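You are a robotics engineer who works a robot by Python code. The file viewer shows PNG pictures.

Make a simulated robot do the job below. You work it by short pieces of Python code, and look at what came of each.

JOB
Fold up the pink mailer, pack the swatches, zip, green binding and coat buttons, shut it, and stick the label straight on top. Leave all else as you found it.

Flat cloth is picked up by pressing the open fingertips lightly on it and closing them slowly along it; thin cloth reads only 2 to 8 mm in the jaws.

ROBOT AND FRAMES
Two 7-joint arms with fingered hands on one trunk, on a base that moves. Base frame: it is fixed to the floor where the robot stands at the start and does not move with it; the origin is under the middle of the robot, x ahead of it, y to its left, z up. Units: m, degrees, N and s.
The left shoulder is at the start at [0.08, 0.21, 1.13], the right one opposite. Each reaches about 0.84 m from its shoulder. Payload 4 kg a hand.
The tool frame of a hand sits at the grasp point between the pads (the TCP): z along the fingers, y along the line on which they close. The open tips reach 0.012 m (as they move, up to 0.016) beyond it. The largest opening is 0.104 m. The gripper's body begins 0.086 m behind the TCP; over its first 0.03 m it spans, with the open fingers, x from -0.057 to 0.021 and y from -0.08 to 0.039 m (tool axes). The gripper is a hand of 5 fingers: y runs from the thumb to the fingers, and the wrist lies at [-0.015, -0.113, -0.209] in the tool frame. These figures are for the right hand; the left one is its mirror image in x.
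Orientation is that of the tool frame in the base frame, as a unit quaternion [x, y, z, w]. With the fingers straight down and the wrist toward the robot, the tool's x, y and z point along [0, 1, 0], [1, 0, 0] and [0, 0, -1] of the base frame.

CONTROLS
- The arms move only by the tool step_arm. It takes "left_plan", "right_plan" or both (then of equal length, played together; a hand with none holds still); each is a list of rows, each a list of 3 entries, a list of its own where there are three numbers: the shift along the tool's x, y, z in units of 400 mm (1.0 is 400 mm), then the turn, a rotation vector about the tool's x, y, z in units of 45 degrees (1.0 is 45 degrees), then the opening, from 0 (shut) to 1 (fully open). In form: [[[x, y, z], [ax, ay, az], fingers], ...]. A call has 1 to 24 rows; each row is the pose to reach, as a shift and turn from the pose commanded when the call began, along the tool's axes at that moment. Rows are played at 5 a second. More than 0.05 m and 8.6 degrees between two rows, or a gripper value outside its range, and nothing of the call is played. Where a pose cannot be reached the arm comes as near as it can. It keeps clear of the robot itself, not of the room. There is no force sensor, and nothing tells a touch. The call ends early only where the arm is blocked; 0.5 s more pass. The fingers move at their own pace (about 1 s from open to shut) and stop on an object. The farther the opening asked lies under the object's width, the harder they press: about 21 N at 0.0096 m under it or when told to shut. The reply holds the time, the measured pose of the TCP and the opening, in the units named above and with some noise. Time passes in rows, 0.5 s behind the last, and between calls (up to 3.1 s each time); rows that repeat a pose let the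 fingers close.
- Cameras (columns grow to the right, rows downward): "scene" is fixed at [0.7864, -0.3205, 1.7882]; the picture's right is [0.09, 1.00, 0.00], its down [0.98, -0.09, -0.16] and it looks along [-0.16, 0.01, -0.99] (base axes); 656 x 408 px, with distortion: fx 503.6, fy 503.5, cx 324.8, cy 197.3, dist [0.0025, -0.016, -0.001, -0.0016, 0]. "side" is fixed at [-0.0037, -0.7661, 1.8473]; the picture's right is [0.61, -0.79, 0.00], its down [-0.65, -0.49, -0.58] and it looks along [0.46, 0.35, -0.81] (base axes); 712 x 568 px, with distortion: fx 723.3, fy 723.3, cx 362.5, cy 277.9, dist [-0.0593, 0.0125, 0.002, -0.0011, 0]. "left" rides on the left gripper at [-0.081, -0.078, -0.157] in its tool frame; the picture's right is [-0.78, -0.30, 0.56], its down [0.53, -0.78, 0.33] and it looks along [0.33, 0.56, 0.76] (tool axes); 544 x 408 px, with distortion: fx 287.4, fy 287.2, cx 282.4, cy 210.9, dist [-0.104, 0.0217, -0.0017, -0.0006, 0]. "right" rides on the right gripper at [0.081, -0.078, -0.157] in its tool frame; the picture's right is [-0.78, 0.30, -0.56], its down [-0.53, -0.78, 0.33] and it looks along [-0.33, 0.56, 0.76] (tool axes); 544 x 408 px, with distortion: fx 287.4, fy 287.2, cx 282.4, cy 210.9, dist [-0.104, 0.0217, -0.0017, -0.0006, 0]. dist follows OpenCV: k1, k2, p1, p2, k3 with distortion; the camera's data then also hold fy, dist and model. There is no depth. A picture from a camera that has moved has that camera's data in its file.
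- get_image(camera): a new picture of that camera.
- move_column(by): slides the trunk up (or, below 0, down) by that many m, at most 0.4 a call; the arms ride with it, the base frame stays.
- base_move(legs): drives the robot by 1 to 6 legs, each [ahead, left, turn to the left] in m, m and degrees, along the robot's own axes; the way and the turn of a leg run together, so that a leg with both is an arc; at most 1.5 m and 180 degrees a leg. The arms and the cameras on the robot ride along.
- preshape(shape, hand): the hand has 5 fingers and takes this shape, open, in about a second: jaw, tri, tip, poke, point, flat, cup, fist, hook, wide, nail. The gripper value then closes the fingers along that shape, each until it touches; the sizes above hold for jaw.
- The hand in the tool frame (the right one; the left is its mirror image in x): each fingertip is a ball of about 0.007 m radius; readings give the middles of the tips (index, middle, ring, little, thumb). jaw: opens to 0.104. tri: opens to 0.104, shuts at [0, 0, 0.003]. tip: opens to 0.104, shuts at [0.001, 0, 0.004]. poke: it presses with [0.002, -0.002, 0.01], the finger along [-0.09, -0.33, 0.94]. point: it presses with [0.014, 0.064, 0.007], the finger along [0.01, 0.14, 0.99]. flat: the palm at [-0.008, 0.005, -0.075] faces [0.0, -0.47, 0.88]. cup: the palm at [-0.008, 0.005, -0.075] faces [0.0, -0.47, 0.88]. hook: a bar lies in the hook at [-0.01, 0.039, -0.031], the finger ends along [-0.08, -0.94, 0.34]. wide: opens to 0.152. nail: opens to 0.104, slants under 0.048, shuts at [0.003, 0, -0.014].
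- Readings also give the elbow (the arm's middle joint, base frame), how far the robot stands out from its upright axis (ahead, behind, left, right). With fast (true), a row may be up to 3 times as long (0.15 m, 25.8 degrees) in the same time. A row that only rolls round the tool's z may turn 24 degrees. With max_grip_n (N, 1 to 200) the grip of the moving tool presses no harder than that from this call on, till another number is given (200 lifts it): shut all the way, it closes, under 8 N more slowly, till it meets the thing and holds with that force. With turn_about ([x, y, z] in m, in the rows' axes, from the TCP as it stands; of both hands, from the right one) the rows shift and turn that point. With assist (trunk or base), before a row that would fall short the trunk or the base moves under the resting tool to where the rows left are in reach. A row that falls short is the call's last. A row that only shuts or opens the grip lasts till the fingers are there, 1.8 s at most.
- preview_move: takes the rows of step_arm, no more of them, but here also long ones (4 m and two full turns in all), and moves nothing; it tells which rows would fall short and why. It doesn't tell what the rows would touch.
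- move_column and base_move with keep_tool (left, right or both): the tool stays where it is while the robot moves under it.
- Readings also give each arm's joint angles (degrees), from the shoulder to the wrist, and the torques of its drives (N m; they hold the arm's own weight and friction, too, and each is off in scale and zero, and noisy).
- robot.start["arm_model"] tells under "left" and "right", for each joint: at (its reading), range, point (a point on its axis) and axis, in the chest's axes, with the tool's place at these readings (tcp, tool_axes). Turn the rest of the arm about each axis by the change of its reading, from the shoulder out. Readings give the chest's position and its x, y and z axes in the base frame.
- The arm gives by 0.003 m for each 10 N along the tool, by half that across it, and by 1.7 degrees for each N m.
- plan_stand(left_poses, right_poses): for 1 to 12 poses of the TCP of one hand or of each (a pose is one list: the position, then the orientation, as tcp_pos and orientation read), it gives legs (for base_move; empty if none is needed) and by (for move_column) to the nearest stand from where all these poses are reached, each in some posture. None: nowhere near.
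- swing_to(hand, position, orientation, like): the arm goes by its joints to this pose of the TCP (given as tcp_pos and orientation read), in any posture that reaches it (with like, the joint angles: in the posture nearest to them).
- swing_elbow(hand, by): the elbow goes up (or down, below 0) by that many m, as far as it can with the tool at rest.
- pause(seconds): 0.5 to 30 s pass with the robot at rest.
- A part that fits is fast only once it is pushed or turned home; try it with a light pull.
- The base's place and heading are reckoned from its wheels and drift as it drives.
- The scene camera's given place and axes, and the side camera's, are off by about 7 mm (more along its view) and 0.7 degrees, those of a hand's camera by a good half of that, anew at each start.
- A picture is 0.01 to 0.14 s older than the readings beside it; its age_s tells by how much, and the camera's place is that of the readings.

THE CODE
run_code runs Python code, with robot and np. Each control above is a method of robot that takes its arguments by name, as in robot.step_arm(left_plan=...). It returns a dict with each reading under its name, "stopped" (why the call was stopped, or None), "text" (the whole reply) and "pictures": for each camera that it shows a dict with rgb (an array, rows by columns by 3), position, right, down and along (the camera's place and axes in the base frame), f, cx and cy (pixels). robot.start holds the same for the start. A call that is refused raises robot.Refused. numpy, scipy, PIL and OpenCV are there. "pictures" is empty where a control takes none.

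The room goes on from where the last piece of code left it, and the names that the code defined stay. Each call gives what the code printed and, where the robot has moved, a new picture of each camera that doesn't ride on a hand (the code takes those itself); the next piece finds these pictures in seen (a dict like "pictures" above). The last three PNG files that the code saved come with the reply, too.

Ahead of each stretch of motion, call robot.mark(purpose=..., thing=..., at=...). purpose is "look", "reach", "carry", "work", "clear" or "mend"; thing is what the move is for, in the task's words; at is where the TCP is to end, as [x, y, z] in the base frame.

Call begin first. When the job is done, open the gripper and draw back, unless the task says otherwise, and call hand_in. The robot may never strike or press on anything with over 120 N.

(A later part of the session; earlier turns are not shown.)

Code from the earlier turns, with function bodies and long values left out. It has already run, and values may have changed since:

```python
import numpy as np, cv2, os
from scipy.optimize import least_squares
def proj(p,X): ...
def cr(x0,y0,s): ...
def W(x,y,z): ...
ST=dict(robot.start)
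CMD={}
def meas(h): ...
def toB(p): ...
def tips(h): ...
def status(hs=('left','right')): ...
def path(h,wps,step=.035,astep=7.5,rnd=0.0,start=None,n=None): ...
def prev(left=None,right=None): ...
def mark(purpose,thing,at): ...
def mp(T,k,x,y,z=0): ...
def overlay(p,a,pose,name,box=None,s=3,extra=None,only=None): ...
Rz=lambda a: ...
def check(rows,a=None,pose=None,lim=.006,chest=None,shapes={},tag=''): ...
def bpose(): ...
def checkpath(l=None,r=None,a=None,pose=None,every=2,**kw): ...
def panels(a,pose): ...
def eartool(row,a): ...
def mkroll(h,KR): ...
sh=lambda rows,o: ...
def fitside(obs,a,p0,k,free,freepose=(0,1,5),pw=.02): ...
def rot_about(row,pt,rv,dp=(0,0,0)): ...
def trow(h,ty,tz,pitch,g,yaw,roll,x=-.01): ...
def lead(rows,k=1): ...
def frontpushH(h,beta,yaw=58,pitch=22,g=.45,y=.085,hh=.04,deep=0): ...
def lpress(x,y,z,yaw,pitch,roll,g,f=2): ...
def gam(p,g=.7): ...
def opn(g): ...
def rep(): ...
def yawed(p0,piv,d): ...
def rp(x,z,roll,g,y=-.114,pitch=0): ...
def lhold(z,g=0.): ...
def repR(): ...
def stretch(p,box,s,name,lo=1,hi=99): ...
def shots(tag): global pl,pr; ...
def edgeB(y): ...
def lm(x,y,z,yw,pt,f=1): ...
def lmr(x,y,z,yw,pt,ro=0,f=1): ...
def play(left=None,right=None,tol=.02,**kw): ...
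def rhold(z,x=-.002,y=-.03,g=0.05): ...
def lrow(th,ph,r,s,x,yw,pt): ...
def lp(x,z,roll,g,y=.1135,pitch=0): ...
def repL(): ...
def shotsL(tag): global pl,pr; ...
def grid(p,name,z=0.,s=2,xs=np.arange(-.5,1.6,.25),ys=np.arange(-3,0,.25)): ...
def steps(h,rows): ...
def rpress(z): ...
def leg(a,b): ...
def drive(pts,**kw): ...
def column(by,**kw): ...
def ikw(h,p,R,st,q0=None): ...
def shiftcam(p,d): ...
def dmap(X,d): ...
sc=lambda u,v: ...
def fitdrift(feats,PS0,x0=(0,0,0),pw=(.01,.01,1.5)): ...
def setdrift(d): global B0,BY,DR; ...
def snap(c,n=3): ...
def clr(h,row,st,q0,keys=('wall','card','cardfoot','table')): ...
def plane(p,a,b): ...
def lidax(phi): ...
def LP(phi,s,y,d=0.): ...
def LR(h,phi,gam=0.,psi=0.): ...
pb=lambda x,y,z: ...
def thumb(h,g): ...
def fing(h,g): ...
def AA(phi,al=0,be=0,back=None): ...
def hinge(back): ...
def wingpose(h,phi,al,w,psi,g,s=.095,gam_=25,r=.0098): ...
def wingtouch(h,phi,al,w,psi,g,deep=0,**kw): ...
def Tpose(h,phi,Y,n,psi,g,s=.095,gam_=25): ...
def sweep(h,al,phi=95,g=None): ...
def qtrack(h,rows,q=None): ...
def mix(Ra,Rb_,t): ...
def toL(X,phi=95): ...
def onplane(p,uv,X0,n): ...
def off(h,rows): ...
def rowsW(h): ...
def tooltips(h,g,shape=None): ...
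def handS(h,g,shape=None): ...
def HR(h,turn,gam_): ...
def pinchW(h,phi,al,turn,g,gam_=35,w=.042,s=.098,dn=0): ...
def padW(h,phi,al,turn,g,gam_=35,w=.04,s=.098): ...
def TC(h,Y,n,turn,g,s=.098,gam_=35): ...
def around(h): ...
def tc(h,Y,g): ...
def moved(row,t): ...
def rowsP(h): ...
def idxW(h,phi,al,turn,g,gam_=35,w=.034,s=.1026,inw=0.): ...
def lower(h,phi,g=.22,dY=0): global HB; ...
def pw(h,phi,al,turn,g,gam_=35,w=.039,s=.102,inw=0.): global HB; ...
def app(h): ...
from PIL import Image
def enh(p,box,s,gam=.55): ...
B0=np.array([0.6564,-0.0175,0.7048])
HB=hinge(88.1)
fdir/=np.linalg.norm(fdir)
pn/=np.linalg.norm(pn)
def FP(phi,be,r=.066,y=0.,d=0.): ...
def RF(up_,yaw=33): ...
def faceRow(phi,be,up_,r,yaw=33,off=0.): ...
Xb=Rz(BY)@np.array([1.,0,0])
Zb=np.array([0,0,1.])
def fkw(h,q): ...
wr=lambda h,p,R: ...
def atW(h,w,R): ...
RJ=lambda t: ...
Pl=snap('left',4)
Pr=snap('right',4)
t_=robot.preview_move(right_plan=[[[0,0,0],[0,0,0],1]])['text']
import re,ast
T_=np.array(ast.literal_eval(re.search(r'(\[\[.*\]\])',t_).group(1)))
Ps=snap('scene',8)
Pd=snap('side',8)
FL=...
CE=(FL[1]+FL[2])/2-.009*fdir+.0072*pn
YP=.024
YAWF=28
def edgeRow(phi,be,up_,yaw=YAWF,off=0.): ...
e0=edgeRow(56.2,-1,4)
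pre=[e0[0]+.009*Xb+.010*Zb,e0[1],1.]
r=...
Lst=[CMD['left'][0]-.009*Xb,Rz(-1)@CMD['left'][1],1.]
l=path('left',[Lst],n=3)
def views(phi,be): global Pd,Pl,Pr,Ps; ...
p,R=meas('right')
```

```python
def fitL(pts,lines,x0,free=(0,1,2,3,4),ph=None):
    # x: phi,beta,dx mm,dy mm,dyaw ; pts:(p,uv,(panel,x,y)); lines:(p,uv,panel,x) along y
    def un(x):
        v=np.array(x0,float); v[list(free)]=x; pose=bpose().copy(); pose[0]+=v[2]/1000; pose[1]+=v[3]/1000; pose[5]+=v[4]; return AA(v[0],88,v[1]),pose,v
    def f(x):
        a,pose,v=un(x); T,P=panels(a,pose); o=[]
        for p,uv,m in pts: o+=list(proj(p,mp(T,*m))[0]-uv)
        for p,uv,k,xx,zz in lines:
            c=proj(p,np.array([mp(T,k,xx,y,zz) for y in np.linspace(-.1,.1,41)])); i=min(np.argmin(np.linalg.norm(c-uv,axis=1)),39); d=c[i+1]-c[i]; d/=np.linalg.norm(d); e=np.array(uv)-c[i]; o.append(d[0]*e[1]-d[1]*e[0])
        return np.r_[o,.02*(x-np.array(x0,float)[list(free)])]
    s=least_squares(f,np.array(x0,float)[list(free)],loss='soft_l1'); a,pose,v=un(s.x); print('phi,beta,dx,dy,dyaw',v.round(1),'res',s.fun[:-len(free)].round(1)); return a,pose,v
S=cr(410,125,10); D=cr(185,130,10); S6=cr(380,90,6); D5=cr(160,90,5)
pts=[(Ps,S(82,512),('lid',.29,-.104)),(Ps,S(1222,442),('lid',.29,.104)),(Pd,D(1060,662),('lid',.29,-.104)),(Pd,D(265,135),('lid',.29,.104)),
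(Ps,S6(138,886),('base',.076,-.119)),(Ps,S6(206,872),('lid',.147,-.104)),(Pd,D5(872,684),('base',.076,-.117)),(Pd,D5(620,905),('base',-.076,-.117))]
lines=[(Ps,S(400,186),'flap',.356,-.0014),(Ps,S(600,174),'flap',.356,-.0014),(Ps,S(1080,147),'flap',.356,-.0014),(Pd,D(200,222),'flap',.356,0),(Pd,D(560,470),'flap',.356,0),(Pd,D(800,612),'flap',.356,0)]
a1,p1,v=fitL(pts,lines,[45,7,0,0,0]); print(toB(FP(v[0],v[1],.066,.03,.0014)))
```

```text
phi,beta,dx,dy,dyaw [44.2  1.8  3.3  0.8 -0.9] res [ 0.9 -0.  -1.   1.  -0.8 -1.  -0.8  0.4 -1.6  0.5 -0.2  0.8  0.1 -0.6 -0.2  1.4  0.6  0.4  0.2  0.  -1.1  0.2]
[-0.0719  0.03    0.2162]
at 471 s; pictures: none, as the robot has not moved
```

```python
B0=B0+np.array([.0025,.0005,0]); BY=-2.8
Xb=Rz(BY)@np.array([1.,0,0]); Yb=Rz(BY)@np.array([0,1.,0])
Enow=W(-.0735,YP+.005,.2150); print(toB(Enow),[toB(t).round(4) for t in tips('right')[1:3]])
pc,Rc,_=CMD['right']; CE2=Rc.T@(Enow-pc)
d=toB(Enow)-HB; rho=np.hypot(d[0],d[2]); al=np.degrees(np.arctan2(d[2],-d[0])); print(rho,al)
def polRow(dr,al_,up_,yaw=28):
    R=RF(up_,yaw); return [LP(al_,rho-dr,YP+.005)-R@CE2,R,1.]
r=[polRow(.0035,al-1.2,18),polRow(.007,al-3.2,20),polRow(.0105,al-5.8,21.5),polRow(.014,al-8.5,23),polRow(.018,al-11.5,24),polRow(.022,al-14,25)]
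print(steps('right',r),qtrack('right',r))
tau0=list(ST['right_joint torques'])
mark('work','front flap of the pink mailer: fold it down',r[-1][0])
play(None,r); status()
views(46,55)
```

```text
[-0.0735  0.029   0.215 ] [array([-0.0721,  0.0405,  0.2219]), array([-0.0704,  0.016 ,  0.2219])]
0.20930094646061248 43.48708353538856
(np.float64(0.011), np.float64(2.1)) [[6, -41, -29, 111, -45, 7, 17], [10, -41, -29, 108, -45, 13, 14], [13, -42, -29, 105, -44, 18, 12], [15, -42, -29, 101, -43, 22, 10], [17, -41, -28, 98, -42, 26, 8], [18, -41, -28, 95, -41, 29, 6]]
t 473.6 stopped None chest [0.1854, -0.0005, 1.1784]
left tcp [0.7561 0.0074 0.7492] B [0.0959 0.0291 0.0444] err mm [-0.8  0.6  0.4] ang [-0.2  0.3  0. ] w 0.0976
   q [-3.2, 47.7, 7.4, 29.8, 49.1, -82.3, -96.2] tau [-1.05, 12.42, -0.02, 5.02, 0.95, -1.42, 0.3] elbow [0.4805, 0.1825, 0.961]
right tcp [ 0.5295 -0.0014  0.7829] B [-0.13    0.0093  0.0781] err mm [-3.7  0.2  4.6] ang [ 0.  -1.4 -0.1] w 0.0
   q [20.5, -42.1, -27.8, 94.8, -44.0, 32.8, 6.8] tau [1.03, -1.86, -0.67, 4.97, 0.49, -0.39, 0.43] elbow [0.0533, -0.1392, 0.9664]
[[-0.1071  0.0552  0.1671]
 [-0.0892  0.0399  0.1714]
 [-0.0863  0.0153  0.1764]
 [-0.0981 -0.0161  0.1717]]
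at 474 s; pictures: scene, side, r.png, s.png, d.png
```

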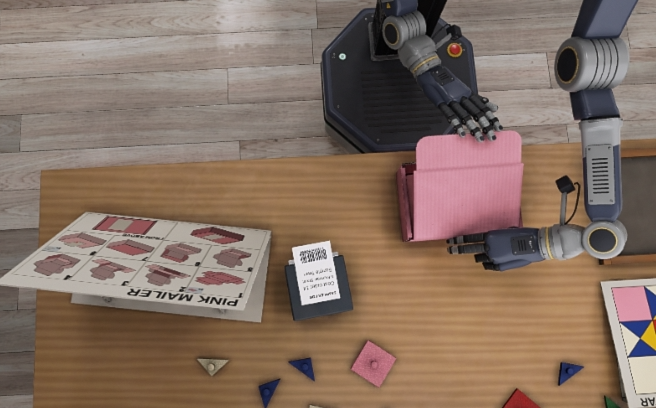

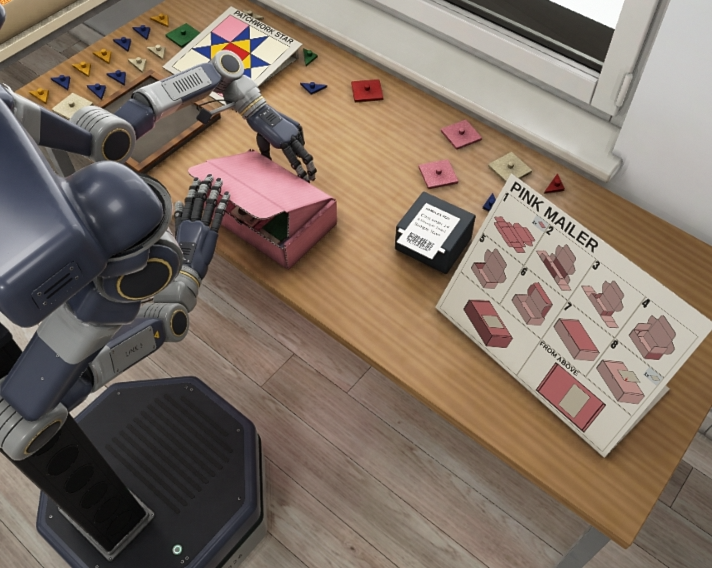

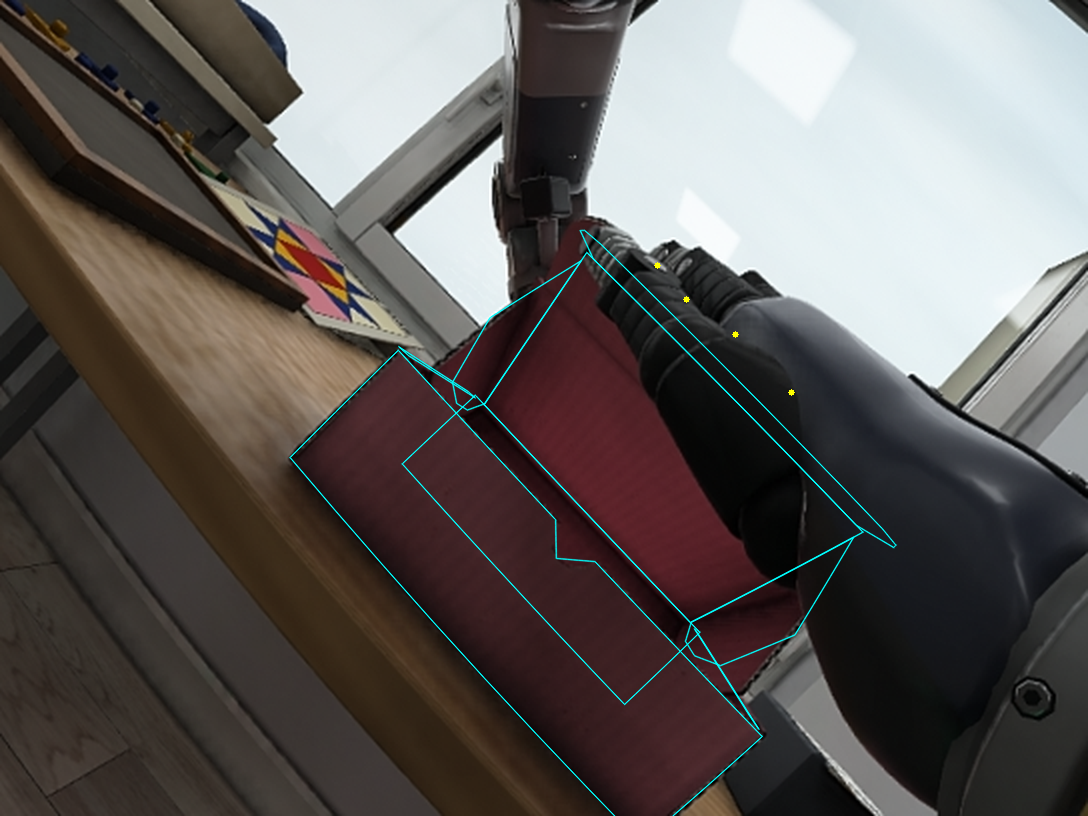

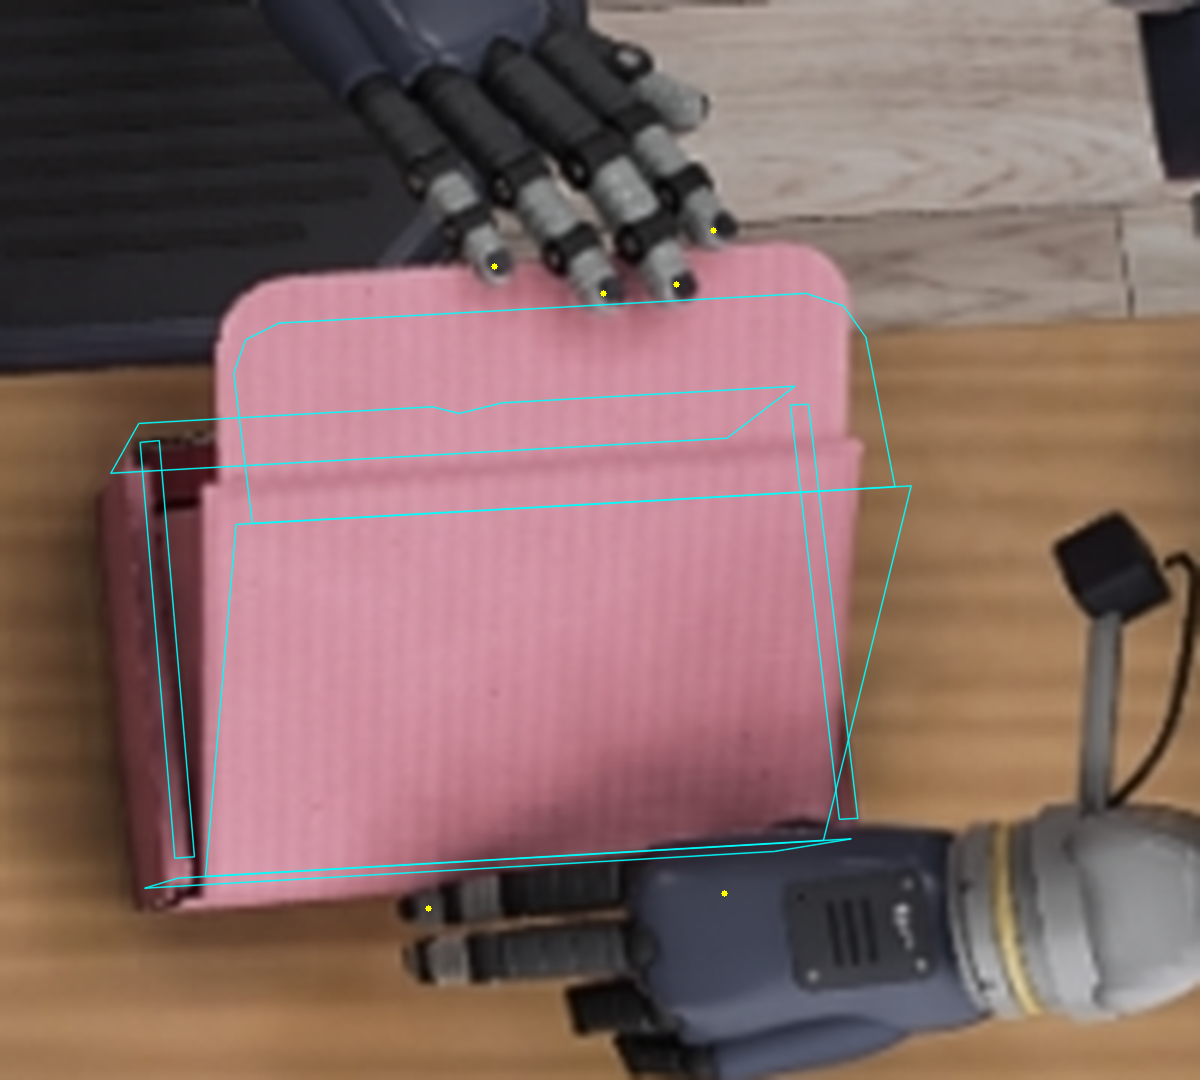

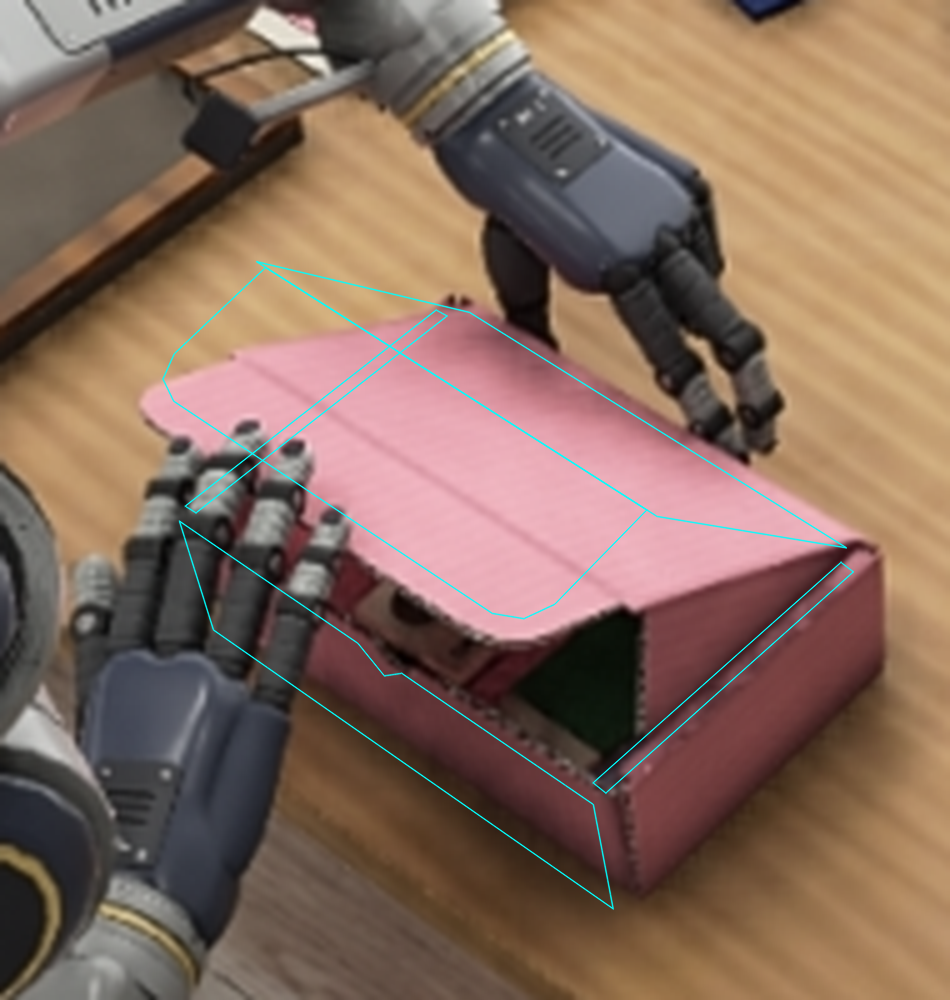

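```python
S6=cr(380,90,6); D5=cr(160,90,5)
pts=[(Ps,S6(203,486),('lid',.29,-.104)),(Ps,S6(864,440),('lid',.29,.104)),(Pd,D5(640,612),('lid',.29,-.104)),(Pd,D5(235,353),('lid',.29,.104)),
(Ps,S6(136,908),('base',.076,-.119)),(Ps,S6(200,897),('lid',.147,-.104)),(Pd,D5(886,668),('base',.076,-.117)),(Pd,D5(642,893),('base',-.076,-.117)),(Pd,D5(853,543),('lid',.147,-.104)),(Pd,D5(470,302),('lid',.147,.104))]
lines=[(Ps,S6(310,273),'flap',.356,-.0014),(Ps,S6(420,266),'flap',.356,-.0014),(Ps,S6(770,243),'flap',.356,-.0014),(Pd,D5(380,575),'flap',.356,0),(Pd,D5(460,625),'flap',.356,0)]
a1,p1,v=fitL(pts,lines,[28,10,4,0,0])
B0=p1[:3].copy(); BY=p1[5]; Xb=Rz(BY)@np.array([1.,0,0]); Yb=Rz(BY)@np.array([0,1.,0]); print(B0,BY)
print(toB(FP(v[0],v[1],.066,.03,.0014)),np.array([toB(t) for t in tips('right')[:4]]).round(4),np.array([toB(t) for t in tips('left')]).round(4))
p,R=meas('right'); print(((tips('right')-p)@R-FL).round(4)); p,R=meas('left'); print(((tips('left')-p)@R).round(4))
overlay(Pr,a1,p1,'r.png',None,2,only=['lid','flap','wing','rib','front','back'])
Image.fromarray(enh(Ps,(440,105,520,165),14,.9)).save('s.png')
```

```text
phi,beta,dx,dy,dyaw [29.5  6.1  5.4 -1.4  1. ] res [ 0.5  0.6 -1.5  0.2 -1.2 -1.  -0.4  0.4 -0.9  0.3  1.3  0.1 -0.5  0.5 -0.9  2.3  0.9 -1.3  0.9  1.  -0.3 -0.2  0.3 -0.1  0.2]
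[ 0.6643 -0.0184  0.7048] -1.7833896275320744
[-0.1062  0.03    0.1688] [[-0.1115  0.0583  0.1671]
 [-0.0939  0.0427  0.1714]
 [-0.0914  0.0181  0.1764]
 [-0.1038 -0.0131  0.1717]] [[ 0.0869 -0.0277  0.0595]
 [ 0.1029 -0.0281  0.0571]
 [ 0.1175  0.0525  0.0934]
 [ 0.1289  0.0572  0.0999]
 [ 0.0877  0.0843  0.0259]]
[[ 0.0026  0.0023  0.0002]
 [ 0.0021 -0.0022  0.0012]
 [ 0.0004  0.001   0.0007]
 [ 0.0009  0.0021 -0.0011]
 [ 0.0014  0.0004  0.0008]]
[[-0.0076  0.058   0.0024]
 [ 0.0085  0.0587  0.0041]
 [ 0.0248 -0.0068 -0.0549]
 [ 0.036  -0.0087 -0.0629]
 [ 0.0004 -0.0587  0.0014]]
at 474 s; pictures: r.png, s.png
```

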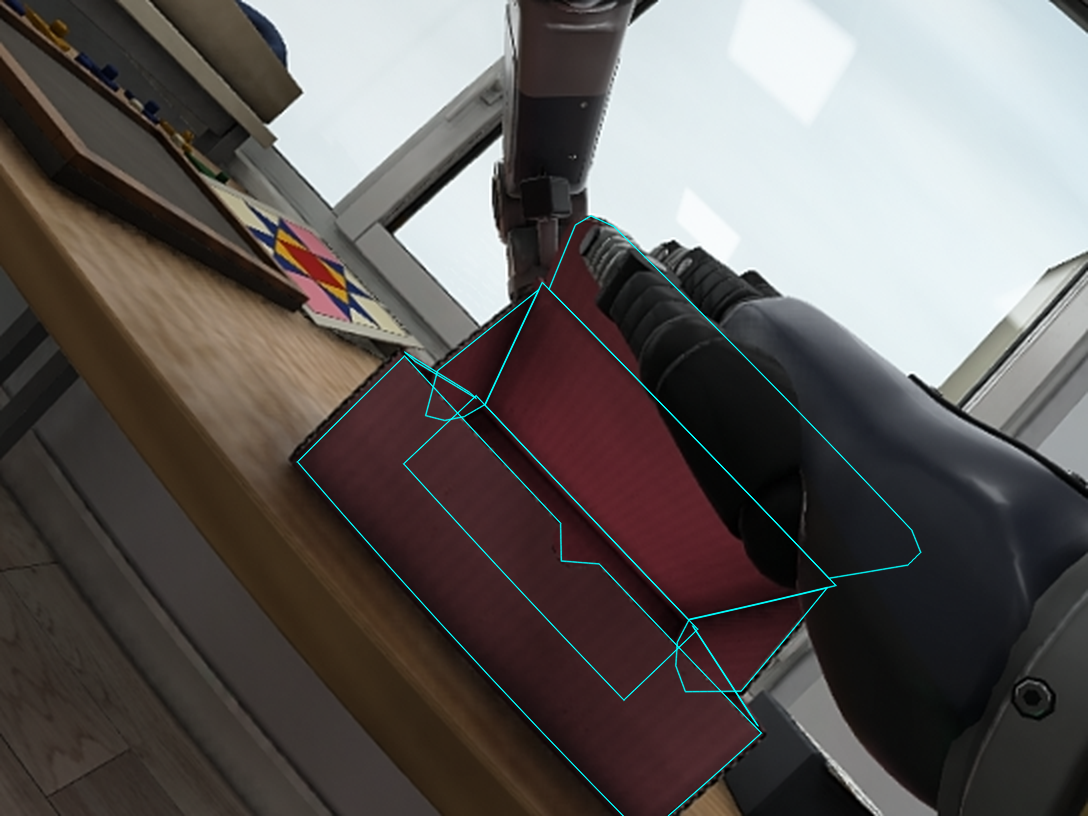

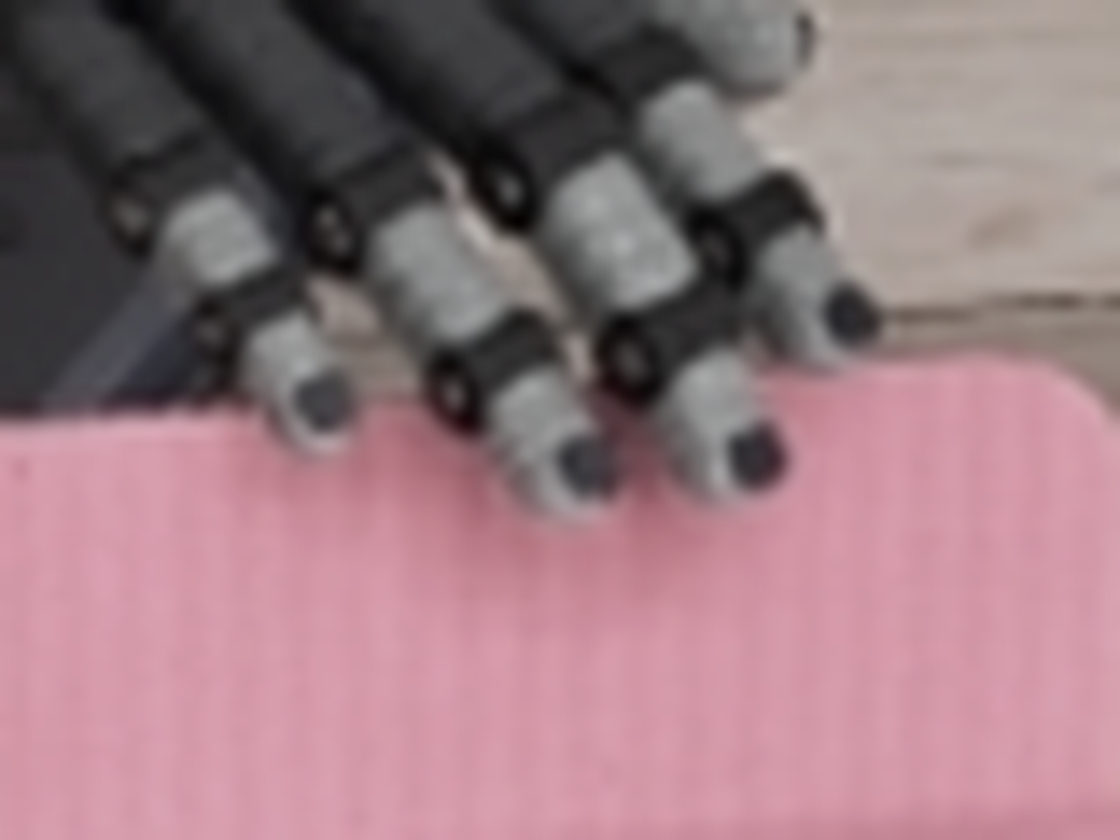

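```python
Enow=W(-.107,YP+.005,.162); pm,Rm=meas('right'); CE2=Rm.T@(Enow-pm); print(CE2,CE)
d=toB(Enow)-HB; rho=np.hypot(d[0],d[2]); al=np.degrees(np.arctan2(d[2],-d[0])); print(rho,al)
pc,Rc,_=CMD['right']; d=toB(pc+Rc@CE2)-HB; print('commanded',np.hypot(d[0],d[2]),np.degrees(np.arctan2(d[2],-d[0])),d[1])
r=[polRow(.010,al-1.4,27.5,29),polRow(.014,al-1.2,30,30),polRow(.018,al-1.2,32,31),polRow(.022,al-1.4,33,32)]
print(steps('right',r),qtrack('right',r)); checkpath(None,r,AA(35,88,30),bpose(),lim=.01)
prev(None,r)
```

```text
[-0.0144  0.085  -0.0258] [-0.0226  0.0911 -0.0205]
0.20650476434716963 26.158562698354583
commanded 0.1990075929391465 25.51038149593341 0.02908371137465623
(np.float64(0.008), np.float64(3.2)) [[19, -39, -27, 92, -45, 34, 8], [20, -36, -26, 90, -44, 37, 7], [20, -34, -26, 88, -44, 39, 7], [20, -33, -26, 86, -44, 40, 7]]
0 l/back:thumb-4,index-3,indexTip-2,thumbTip+0 | l/lid:thumb-2,index-2,indexTip+6 | l/wingL:thumb+9 | r/flap:middle-7,little-7,littleTip-7,ring-6 | hands cam-middleTip 114
2 l/back:thumb-4,index-3,indexTip-2,thumbTip+0 | l/lid:thumb-2,index-2,indexTip+6 | l/wingL:thumb+9 | r/flap:middle-9,littleTip-8,ring-6,little-6 | hands cam-middleTip 110
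3 l/back:thumb-4,index-3,indexTip-2,thumbTip+0 | l/lid:thumb-2,index-2,indexTip+6 | l/wingL:thumb+9 | r/flap:littleTip-9,ring-8,middle-7,middleTip-5 | hands cam-middleTip 108
right every row is in reach
right fingertips at the last pose, as now bent (base frame): [[0.569, 0.043, 0.856], [0.587, 0.026, 0.864], [0.59, 0.004, 0.869], [0.579, -0.028, 0.865], [0.525, 0.044, 0.826]]
at 474 s; pictures: scene, side
```

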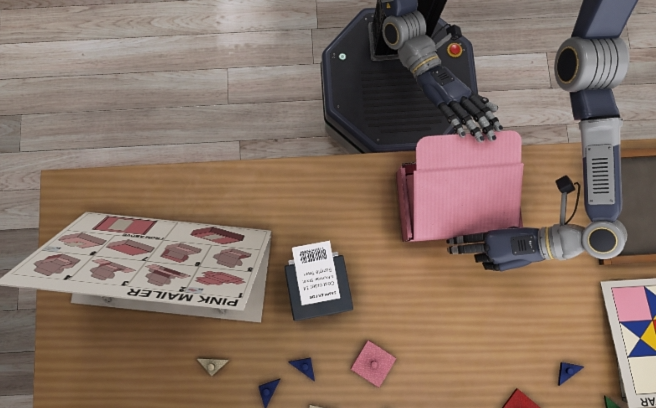

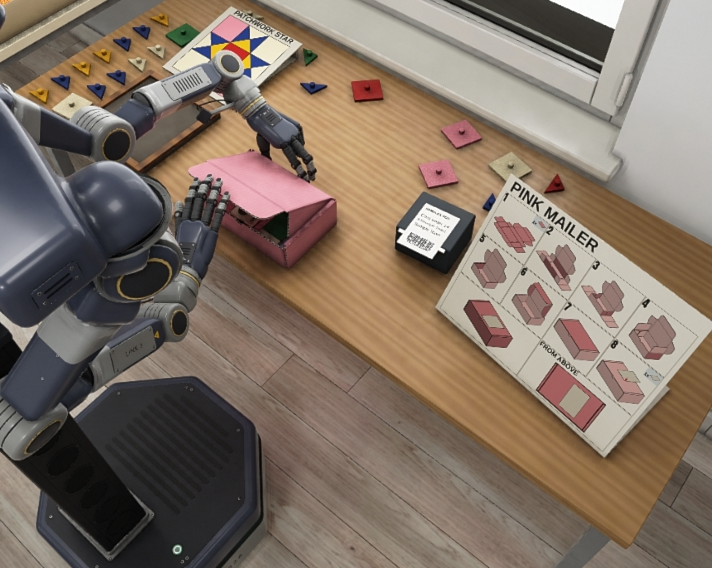

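```python
mark('work','front flap of the pink mailer: fold it down',r[-1][0])
play(None,r); status()
views(38,45)
```

```text
t 475.0 stopped None chest [0.185, -0.0004, 1.1785]
left tcp [0.758  0.0093 0.7491] B [0.0928 0.0307 0.0443] err mm [1.1 2.5 0.3] ang [-0.2  0.1 -0.1] w 0.1032
   q [-2.9, 48.5, 7.4, 28.5, 49.1, -82.1, -96.9] tau [-3.58, 11.55, -0.46, 3.49, 1.4, -3.09, 0.54] elbow [0.4845, 0.1871, 0.9682]
right tcp [ 0.5501 -0.006   0.7749] B [-0.1145  0.0089  0.0701] err mm [-8.3  1.3  7.7] ang [ 0.3 -3.3  0.5] w 0.0
   q [19.7, -33.7, -25.3, 85.7, -43.4, 44.4, 3.9] tau [3.42, 0.75, 2.36, 3.1, 0.89, -2.54, 0.67] elbow [0.0865, -0.1537, 0.9391]
[[-0.1082  0.0579  0.1542]
 [-0.0929  0.0449  0.1757]
 [-0.0889  0.0204  0.1741]
 [-0.0976 -0.0119  0.1686]]
at 475 s; pictures: scene, side, r.png, s.png, d.png
```

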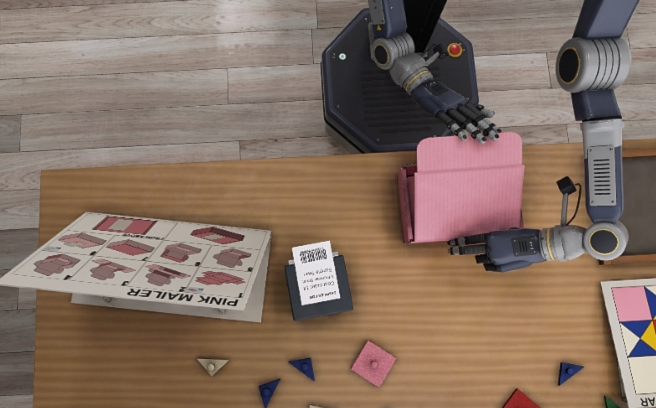

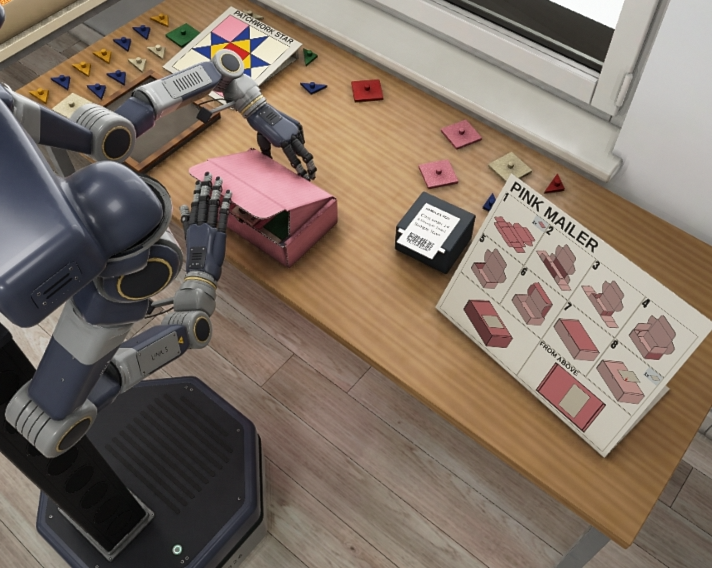

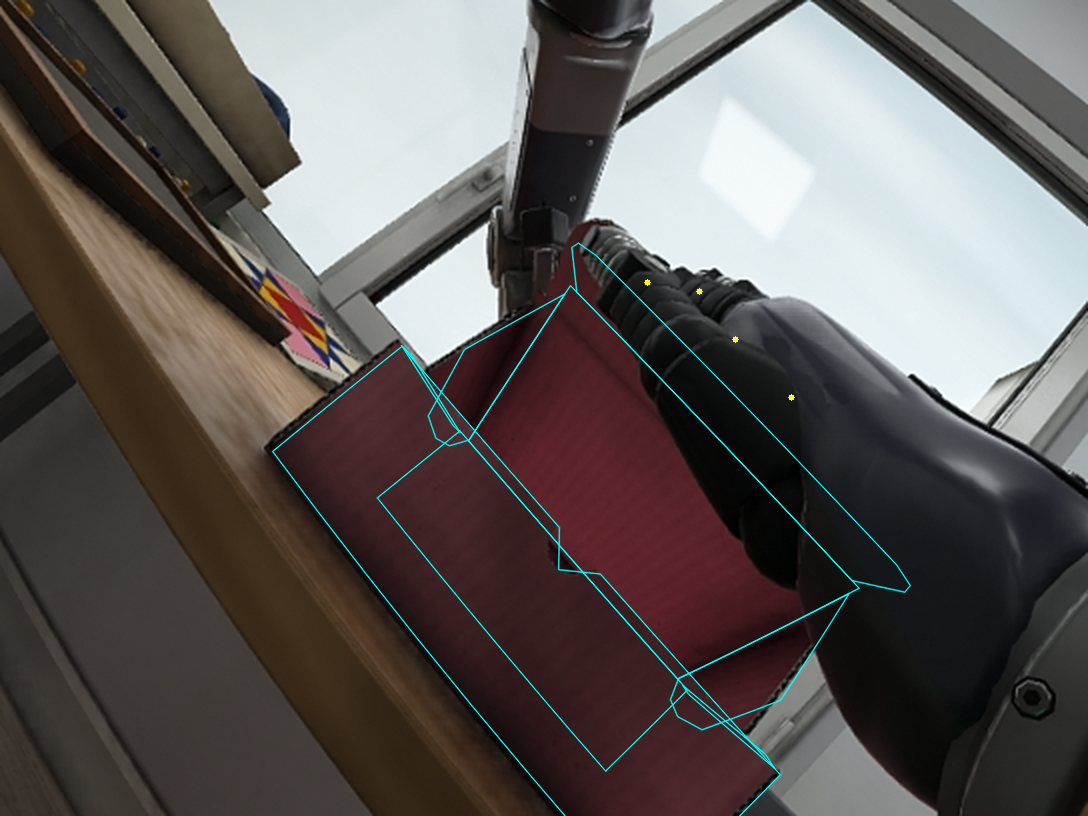

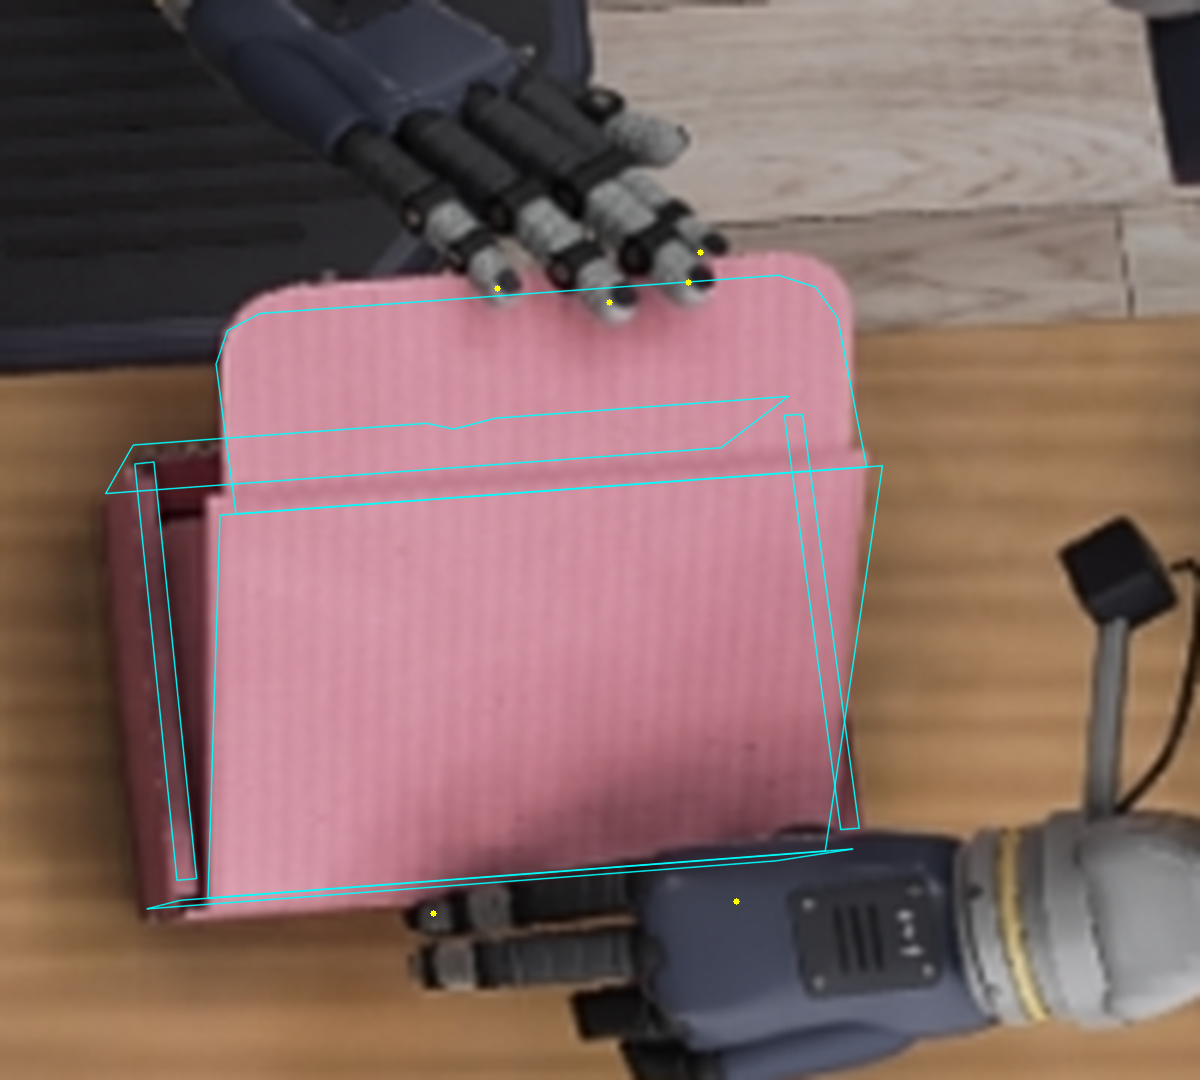

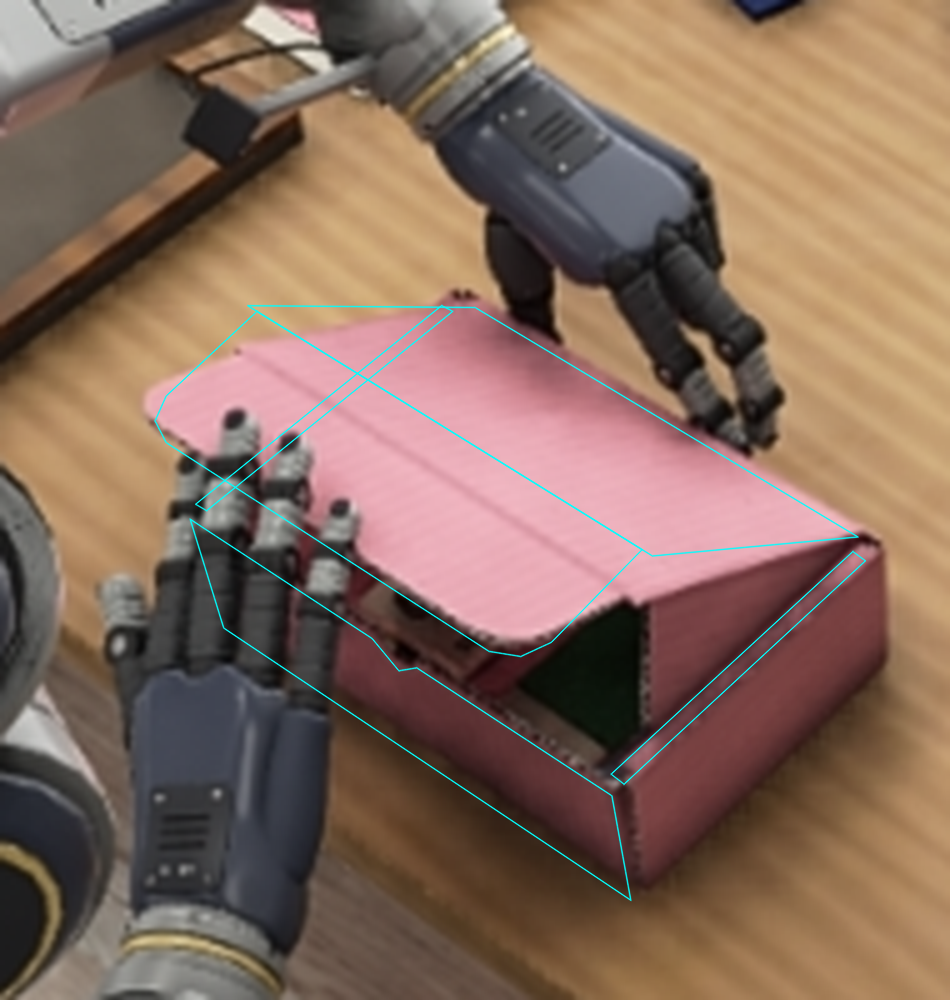

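```python
r=[polRow(.024,al-3.0,34,32),polRow(.026,al-4.6,35,32),polRow(.028,al-6.0,35.5,32)]
print(steps('right',r))
play(None,r,tol=.025); status()
views(33,40)
```

```text
(np.float64(0.006), np.float64(1.0))
t 476.1 stopped None chest [0.1848, 0.0002, 1.1787]
left tcp [0.7569 0.008  0.7492] B [0.0918 0.0293 0.0444] err mm [0.  1.2 0.4] ang [-0.2  0.2  0.3] w 0.0966
   q [-3.2, 47.4, 7.4, 30.5, 49.1, -82.4, -95.9] tau [-1.18, 12.86, 0.29, 5.25, 0.87, -0.94, 0.12] elbow [0.4771, 0.1859, 0.9628]
right tcp [ 0.5597 -0.0068  0.7523] B [-0.1049  0.0084  0.0475] err mm [-2.4  0.6  1.5] ang [-0.  -0.6 -0.3] w 0.0
   q [22.4, -30.7, -26.8, 79.7, -41.4, 46.4, 1.2] tau [0.19, -1.42, -1.36, 5.22, 0.28, 0.41, 0.13] elbow [0.0965, -0.1484, 0.9277]
[[-0.0994  0.0569  0.1374]
 [-0.0812  0.0435  0.1448]
 [-0.0762  0.0191  0.1439]
 [-0.0833 -0.0143  0.1341]]
at 477 s; pictures: scene, side, r.png, s.png, d.png
```

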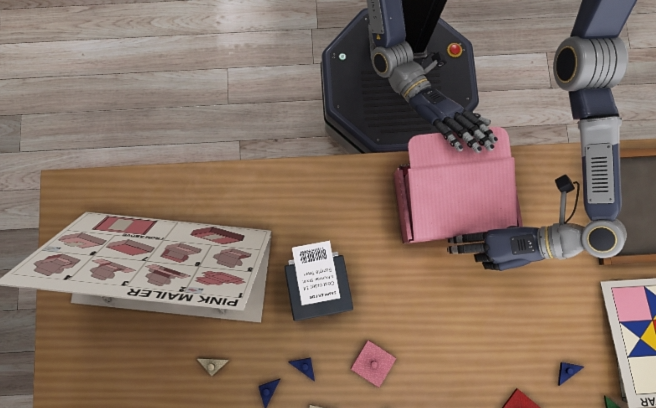

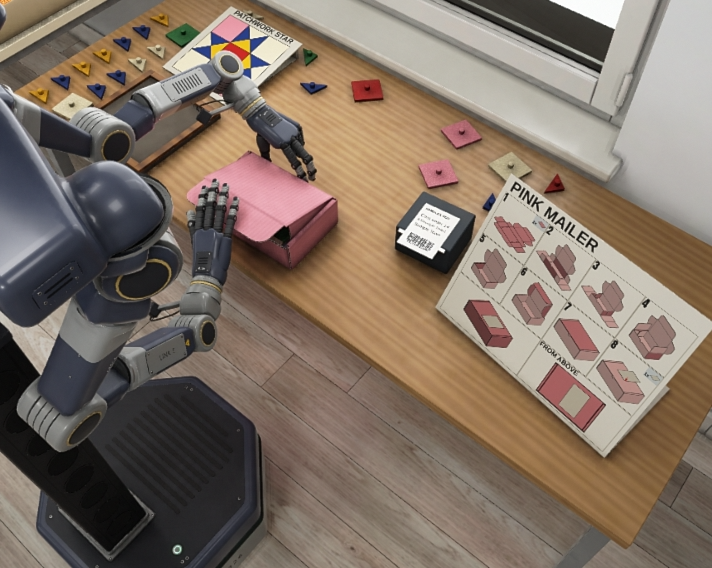

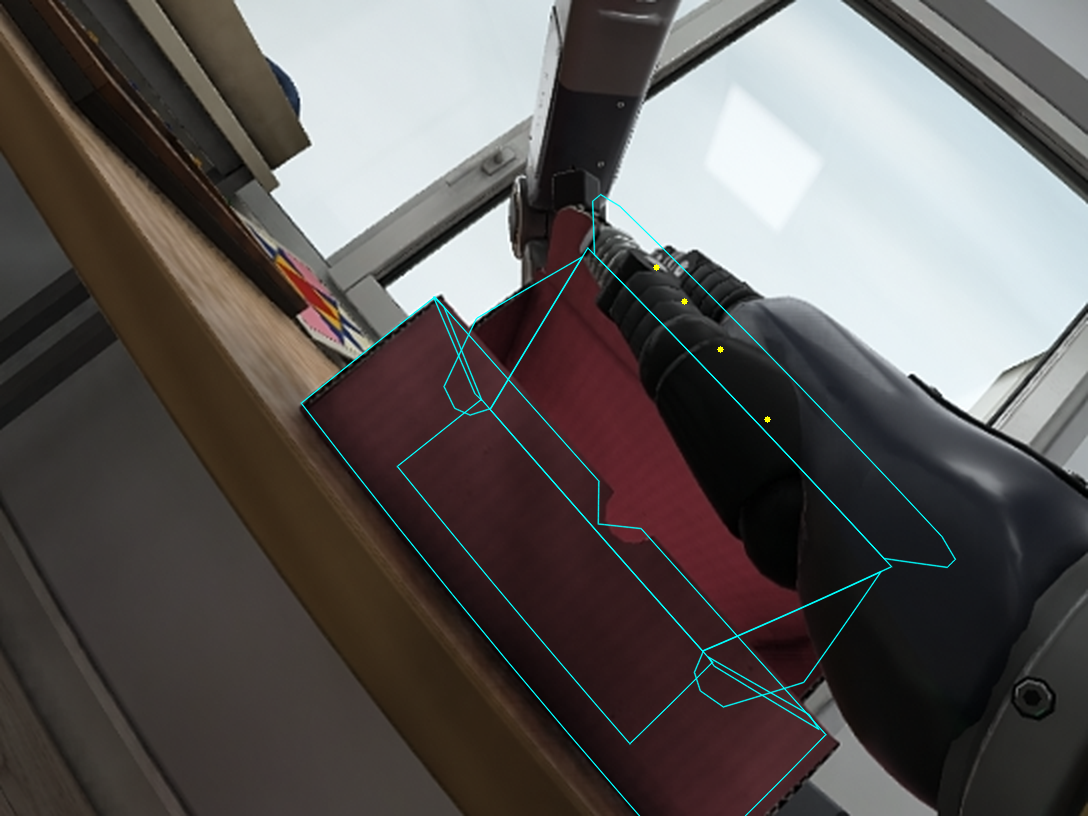

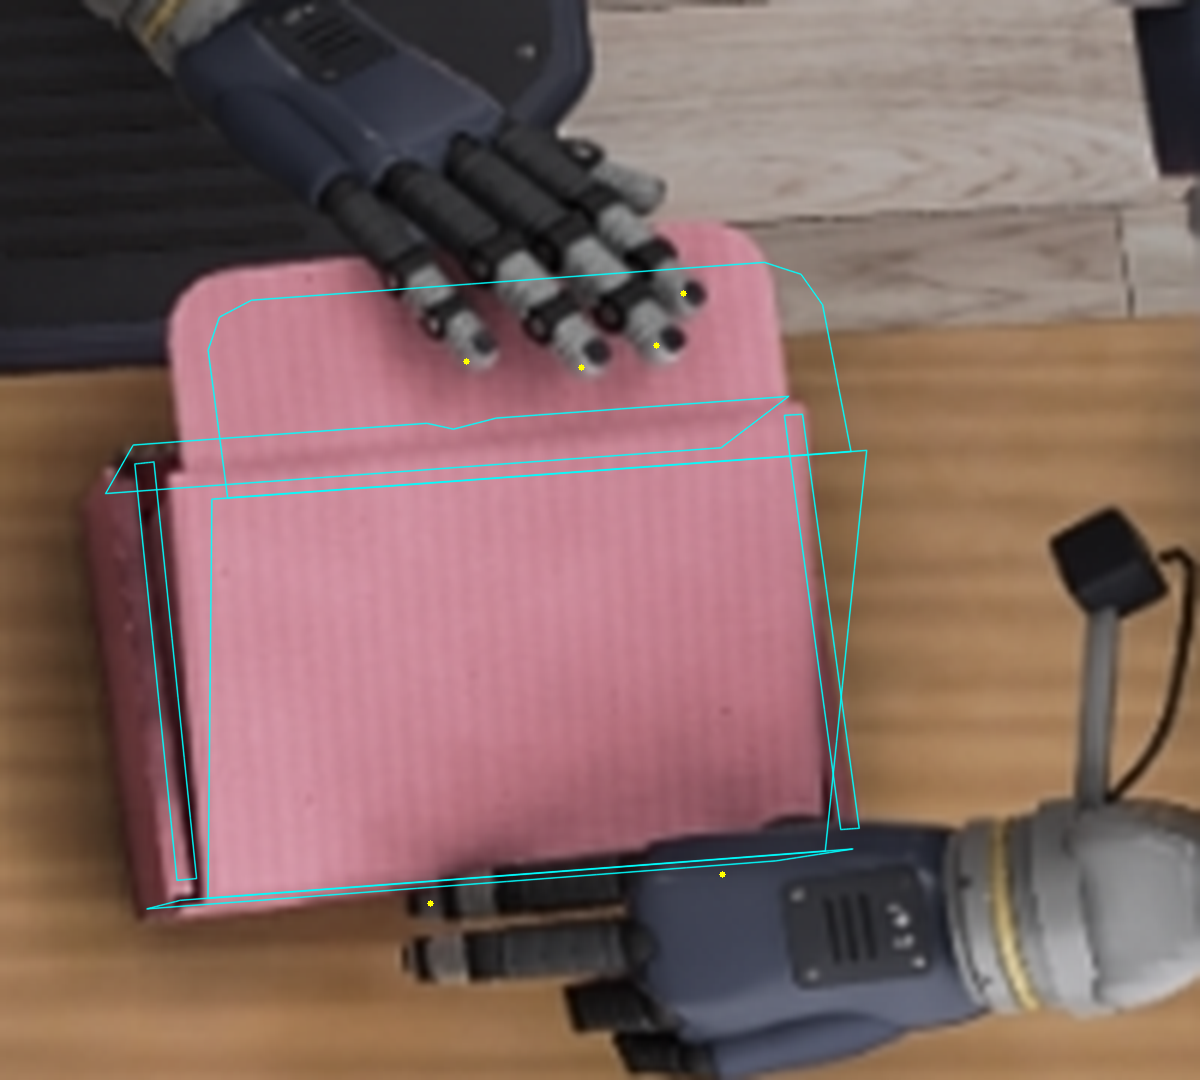

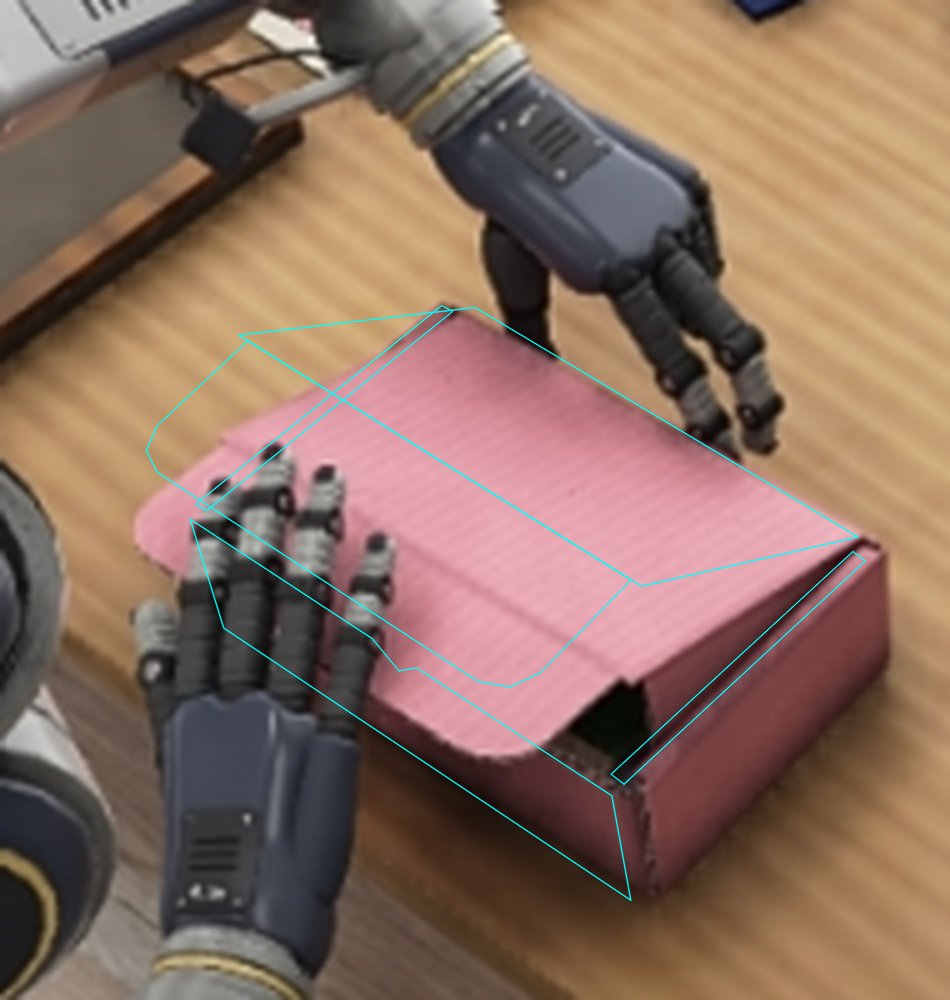

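```python
pts=[(Ps,S6(166,476),('lid',.29,-.104)),(Ps,S6(806,403),('lid',.29,.104)),(Pd,D5(645,685),('lid',.29,-.104)),(Pd,D5(220,440),('lid',.29,.104)),
(Ps,S6(140,918),('base',.076,-.119)),(Ps,S6(206,905),('lid',.147,-.104)),(Pd,D5(890,663),('base',.076,-.117)),(Pd,D5(658,897),('base',-.076,-.117)),(Pd,D5(858,538),('lid',.147,-.104)),(Pd,D5(460,312),('lid',.147,.104)),
(Pr,(302/2,403/2),('base',-.076,.117)),(Pr,(437/2,296/2),('front',-.145,.1133)),(Pr,(838/2,745/2),('front',-.145,-.1133))]
lines=[(Ps,S6(250,266),'flap',.356,-.0014),(Ps,S6(345,257),'flap',.356,-.0014),(Ps,S6(690,221),'flap',.356,-.0014),(Pd,D5(390,700),'flap',.356,0),(Pd,D5(450,742),'flap',.356,0)]
a1,p1,v=fitL(pts,lines,[14,8,0,0,1])
B0=p1[:3].copy(); BY=p1[5]; Xb=Rz(BY)@np.array([1.,0,0]); Yb=Rz(BY)@np.array([0,1.,0]); print(B0,BY)
print(toB(FP(v[0],v[1],.066,.03,.0014)),np.array([toB(t) for t in tips('right')]).round(4),np.array([toB(t) for t in tips('left')]).round(4))
p,R=meas('right'); print(((tips('right')-p)@R-FL).round(4)); p,R=meas('left'); print(((tips('left')-p)@R).round(4))
overlay(Pr,a1,p1,'r.png',None,2,only=['lid','flap','wing','rib','front','back'])
overlay(Pl,a1,p1,'l.png',None,2,only=['lid','flap','wing','rib','front','back'],extra=tips('left'))
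overlay(Ps,a1,p1,'s.png',(380,90,580,270),6,only=['lid','flap','rib','front','back'])
```

```text
phi,beta,dx,dy,dyaw [17.1 10.1 -2.6 -3.2  2.6] res [ 0.7  0.6 -1.7  0.3 -2.1 -1.   0.1  0.3 -1.3 -0.1  0.5 -0.2 -0.5  0.6 -0.6  2.3  0.4 -1.   0.5  0.9 -2.6 -0.2  2.1  1.7 -2.2  0.  -0.2  0.1  0.9  0.6 -0.4]
[ 0.6617 -0.0217  0.7048] 0.8139680322593108
[-0.1236  0.03    0.1226] [[-0.094   0.0645  0.1374]
 [-0.0765  0.0503  0.1448]
 [-0.0726  0.0257  0.1439]
 [-0.0812 -0.0073  0.1341]
 [-0.1381  0.0684  0.1038]] [[ 0.0864 -0.0271  0.0583]
 [ 0.1052 -0.029   0.0571]
 [ 0.1231  0.051   0.0935]
 [ 0.1346  0.0553  0.0999]
 [ 0.0875  0.0839  0.0261]]
[[ 0.0009  0.002  -0.0001]
 [ 0.0009 -0.0025  0.0017]
 [ 0.0006 -0.0048  0.0061]
 [ 0.0006 -0.0073  0.008 ]
 [ 0.0014  0.0004  0.0008]]
[[-0.0103  0.0569  0.0034]
 [ 0.0085  0.0587  0.0041]
 [ 0.0248 -0.0068 -0.0549]
 [ 0.036  -0.0087 -0.0629]
 [-0.0068 -0.0587  0.0016]]
at 477 s; pictures: r.png, l.png, s.png
```

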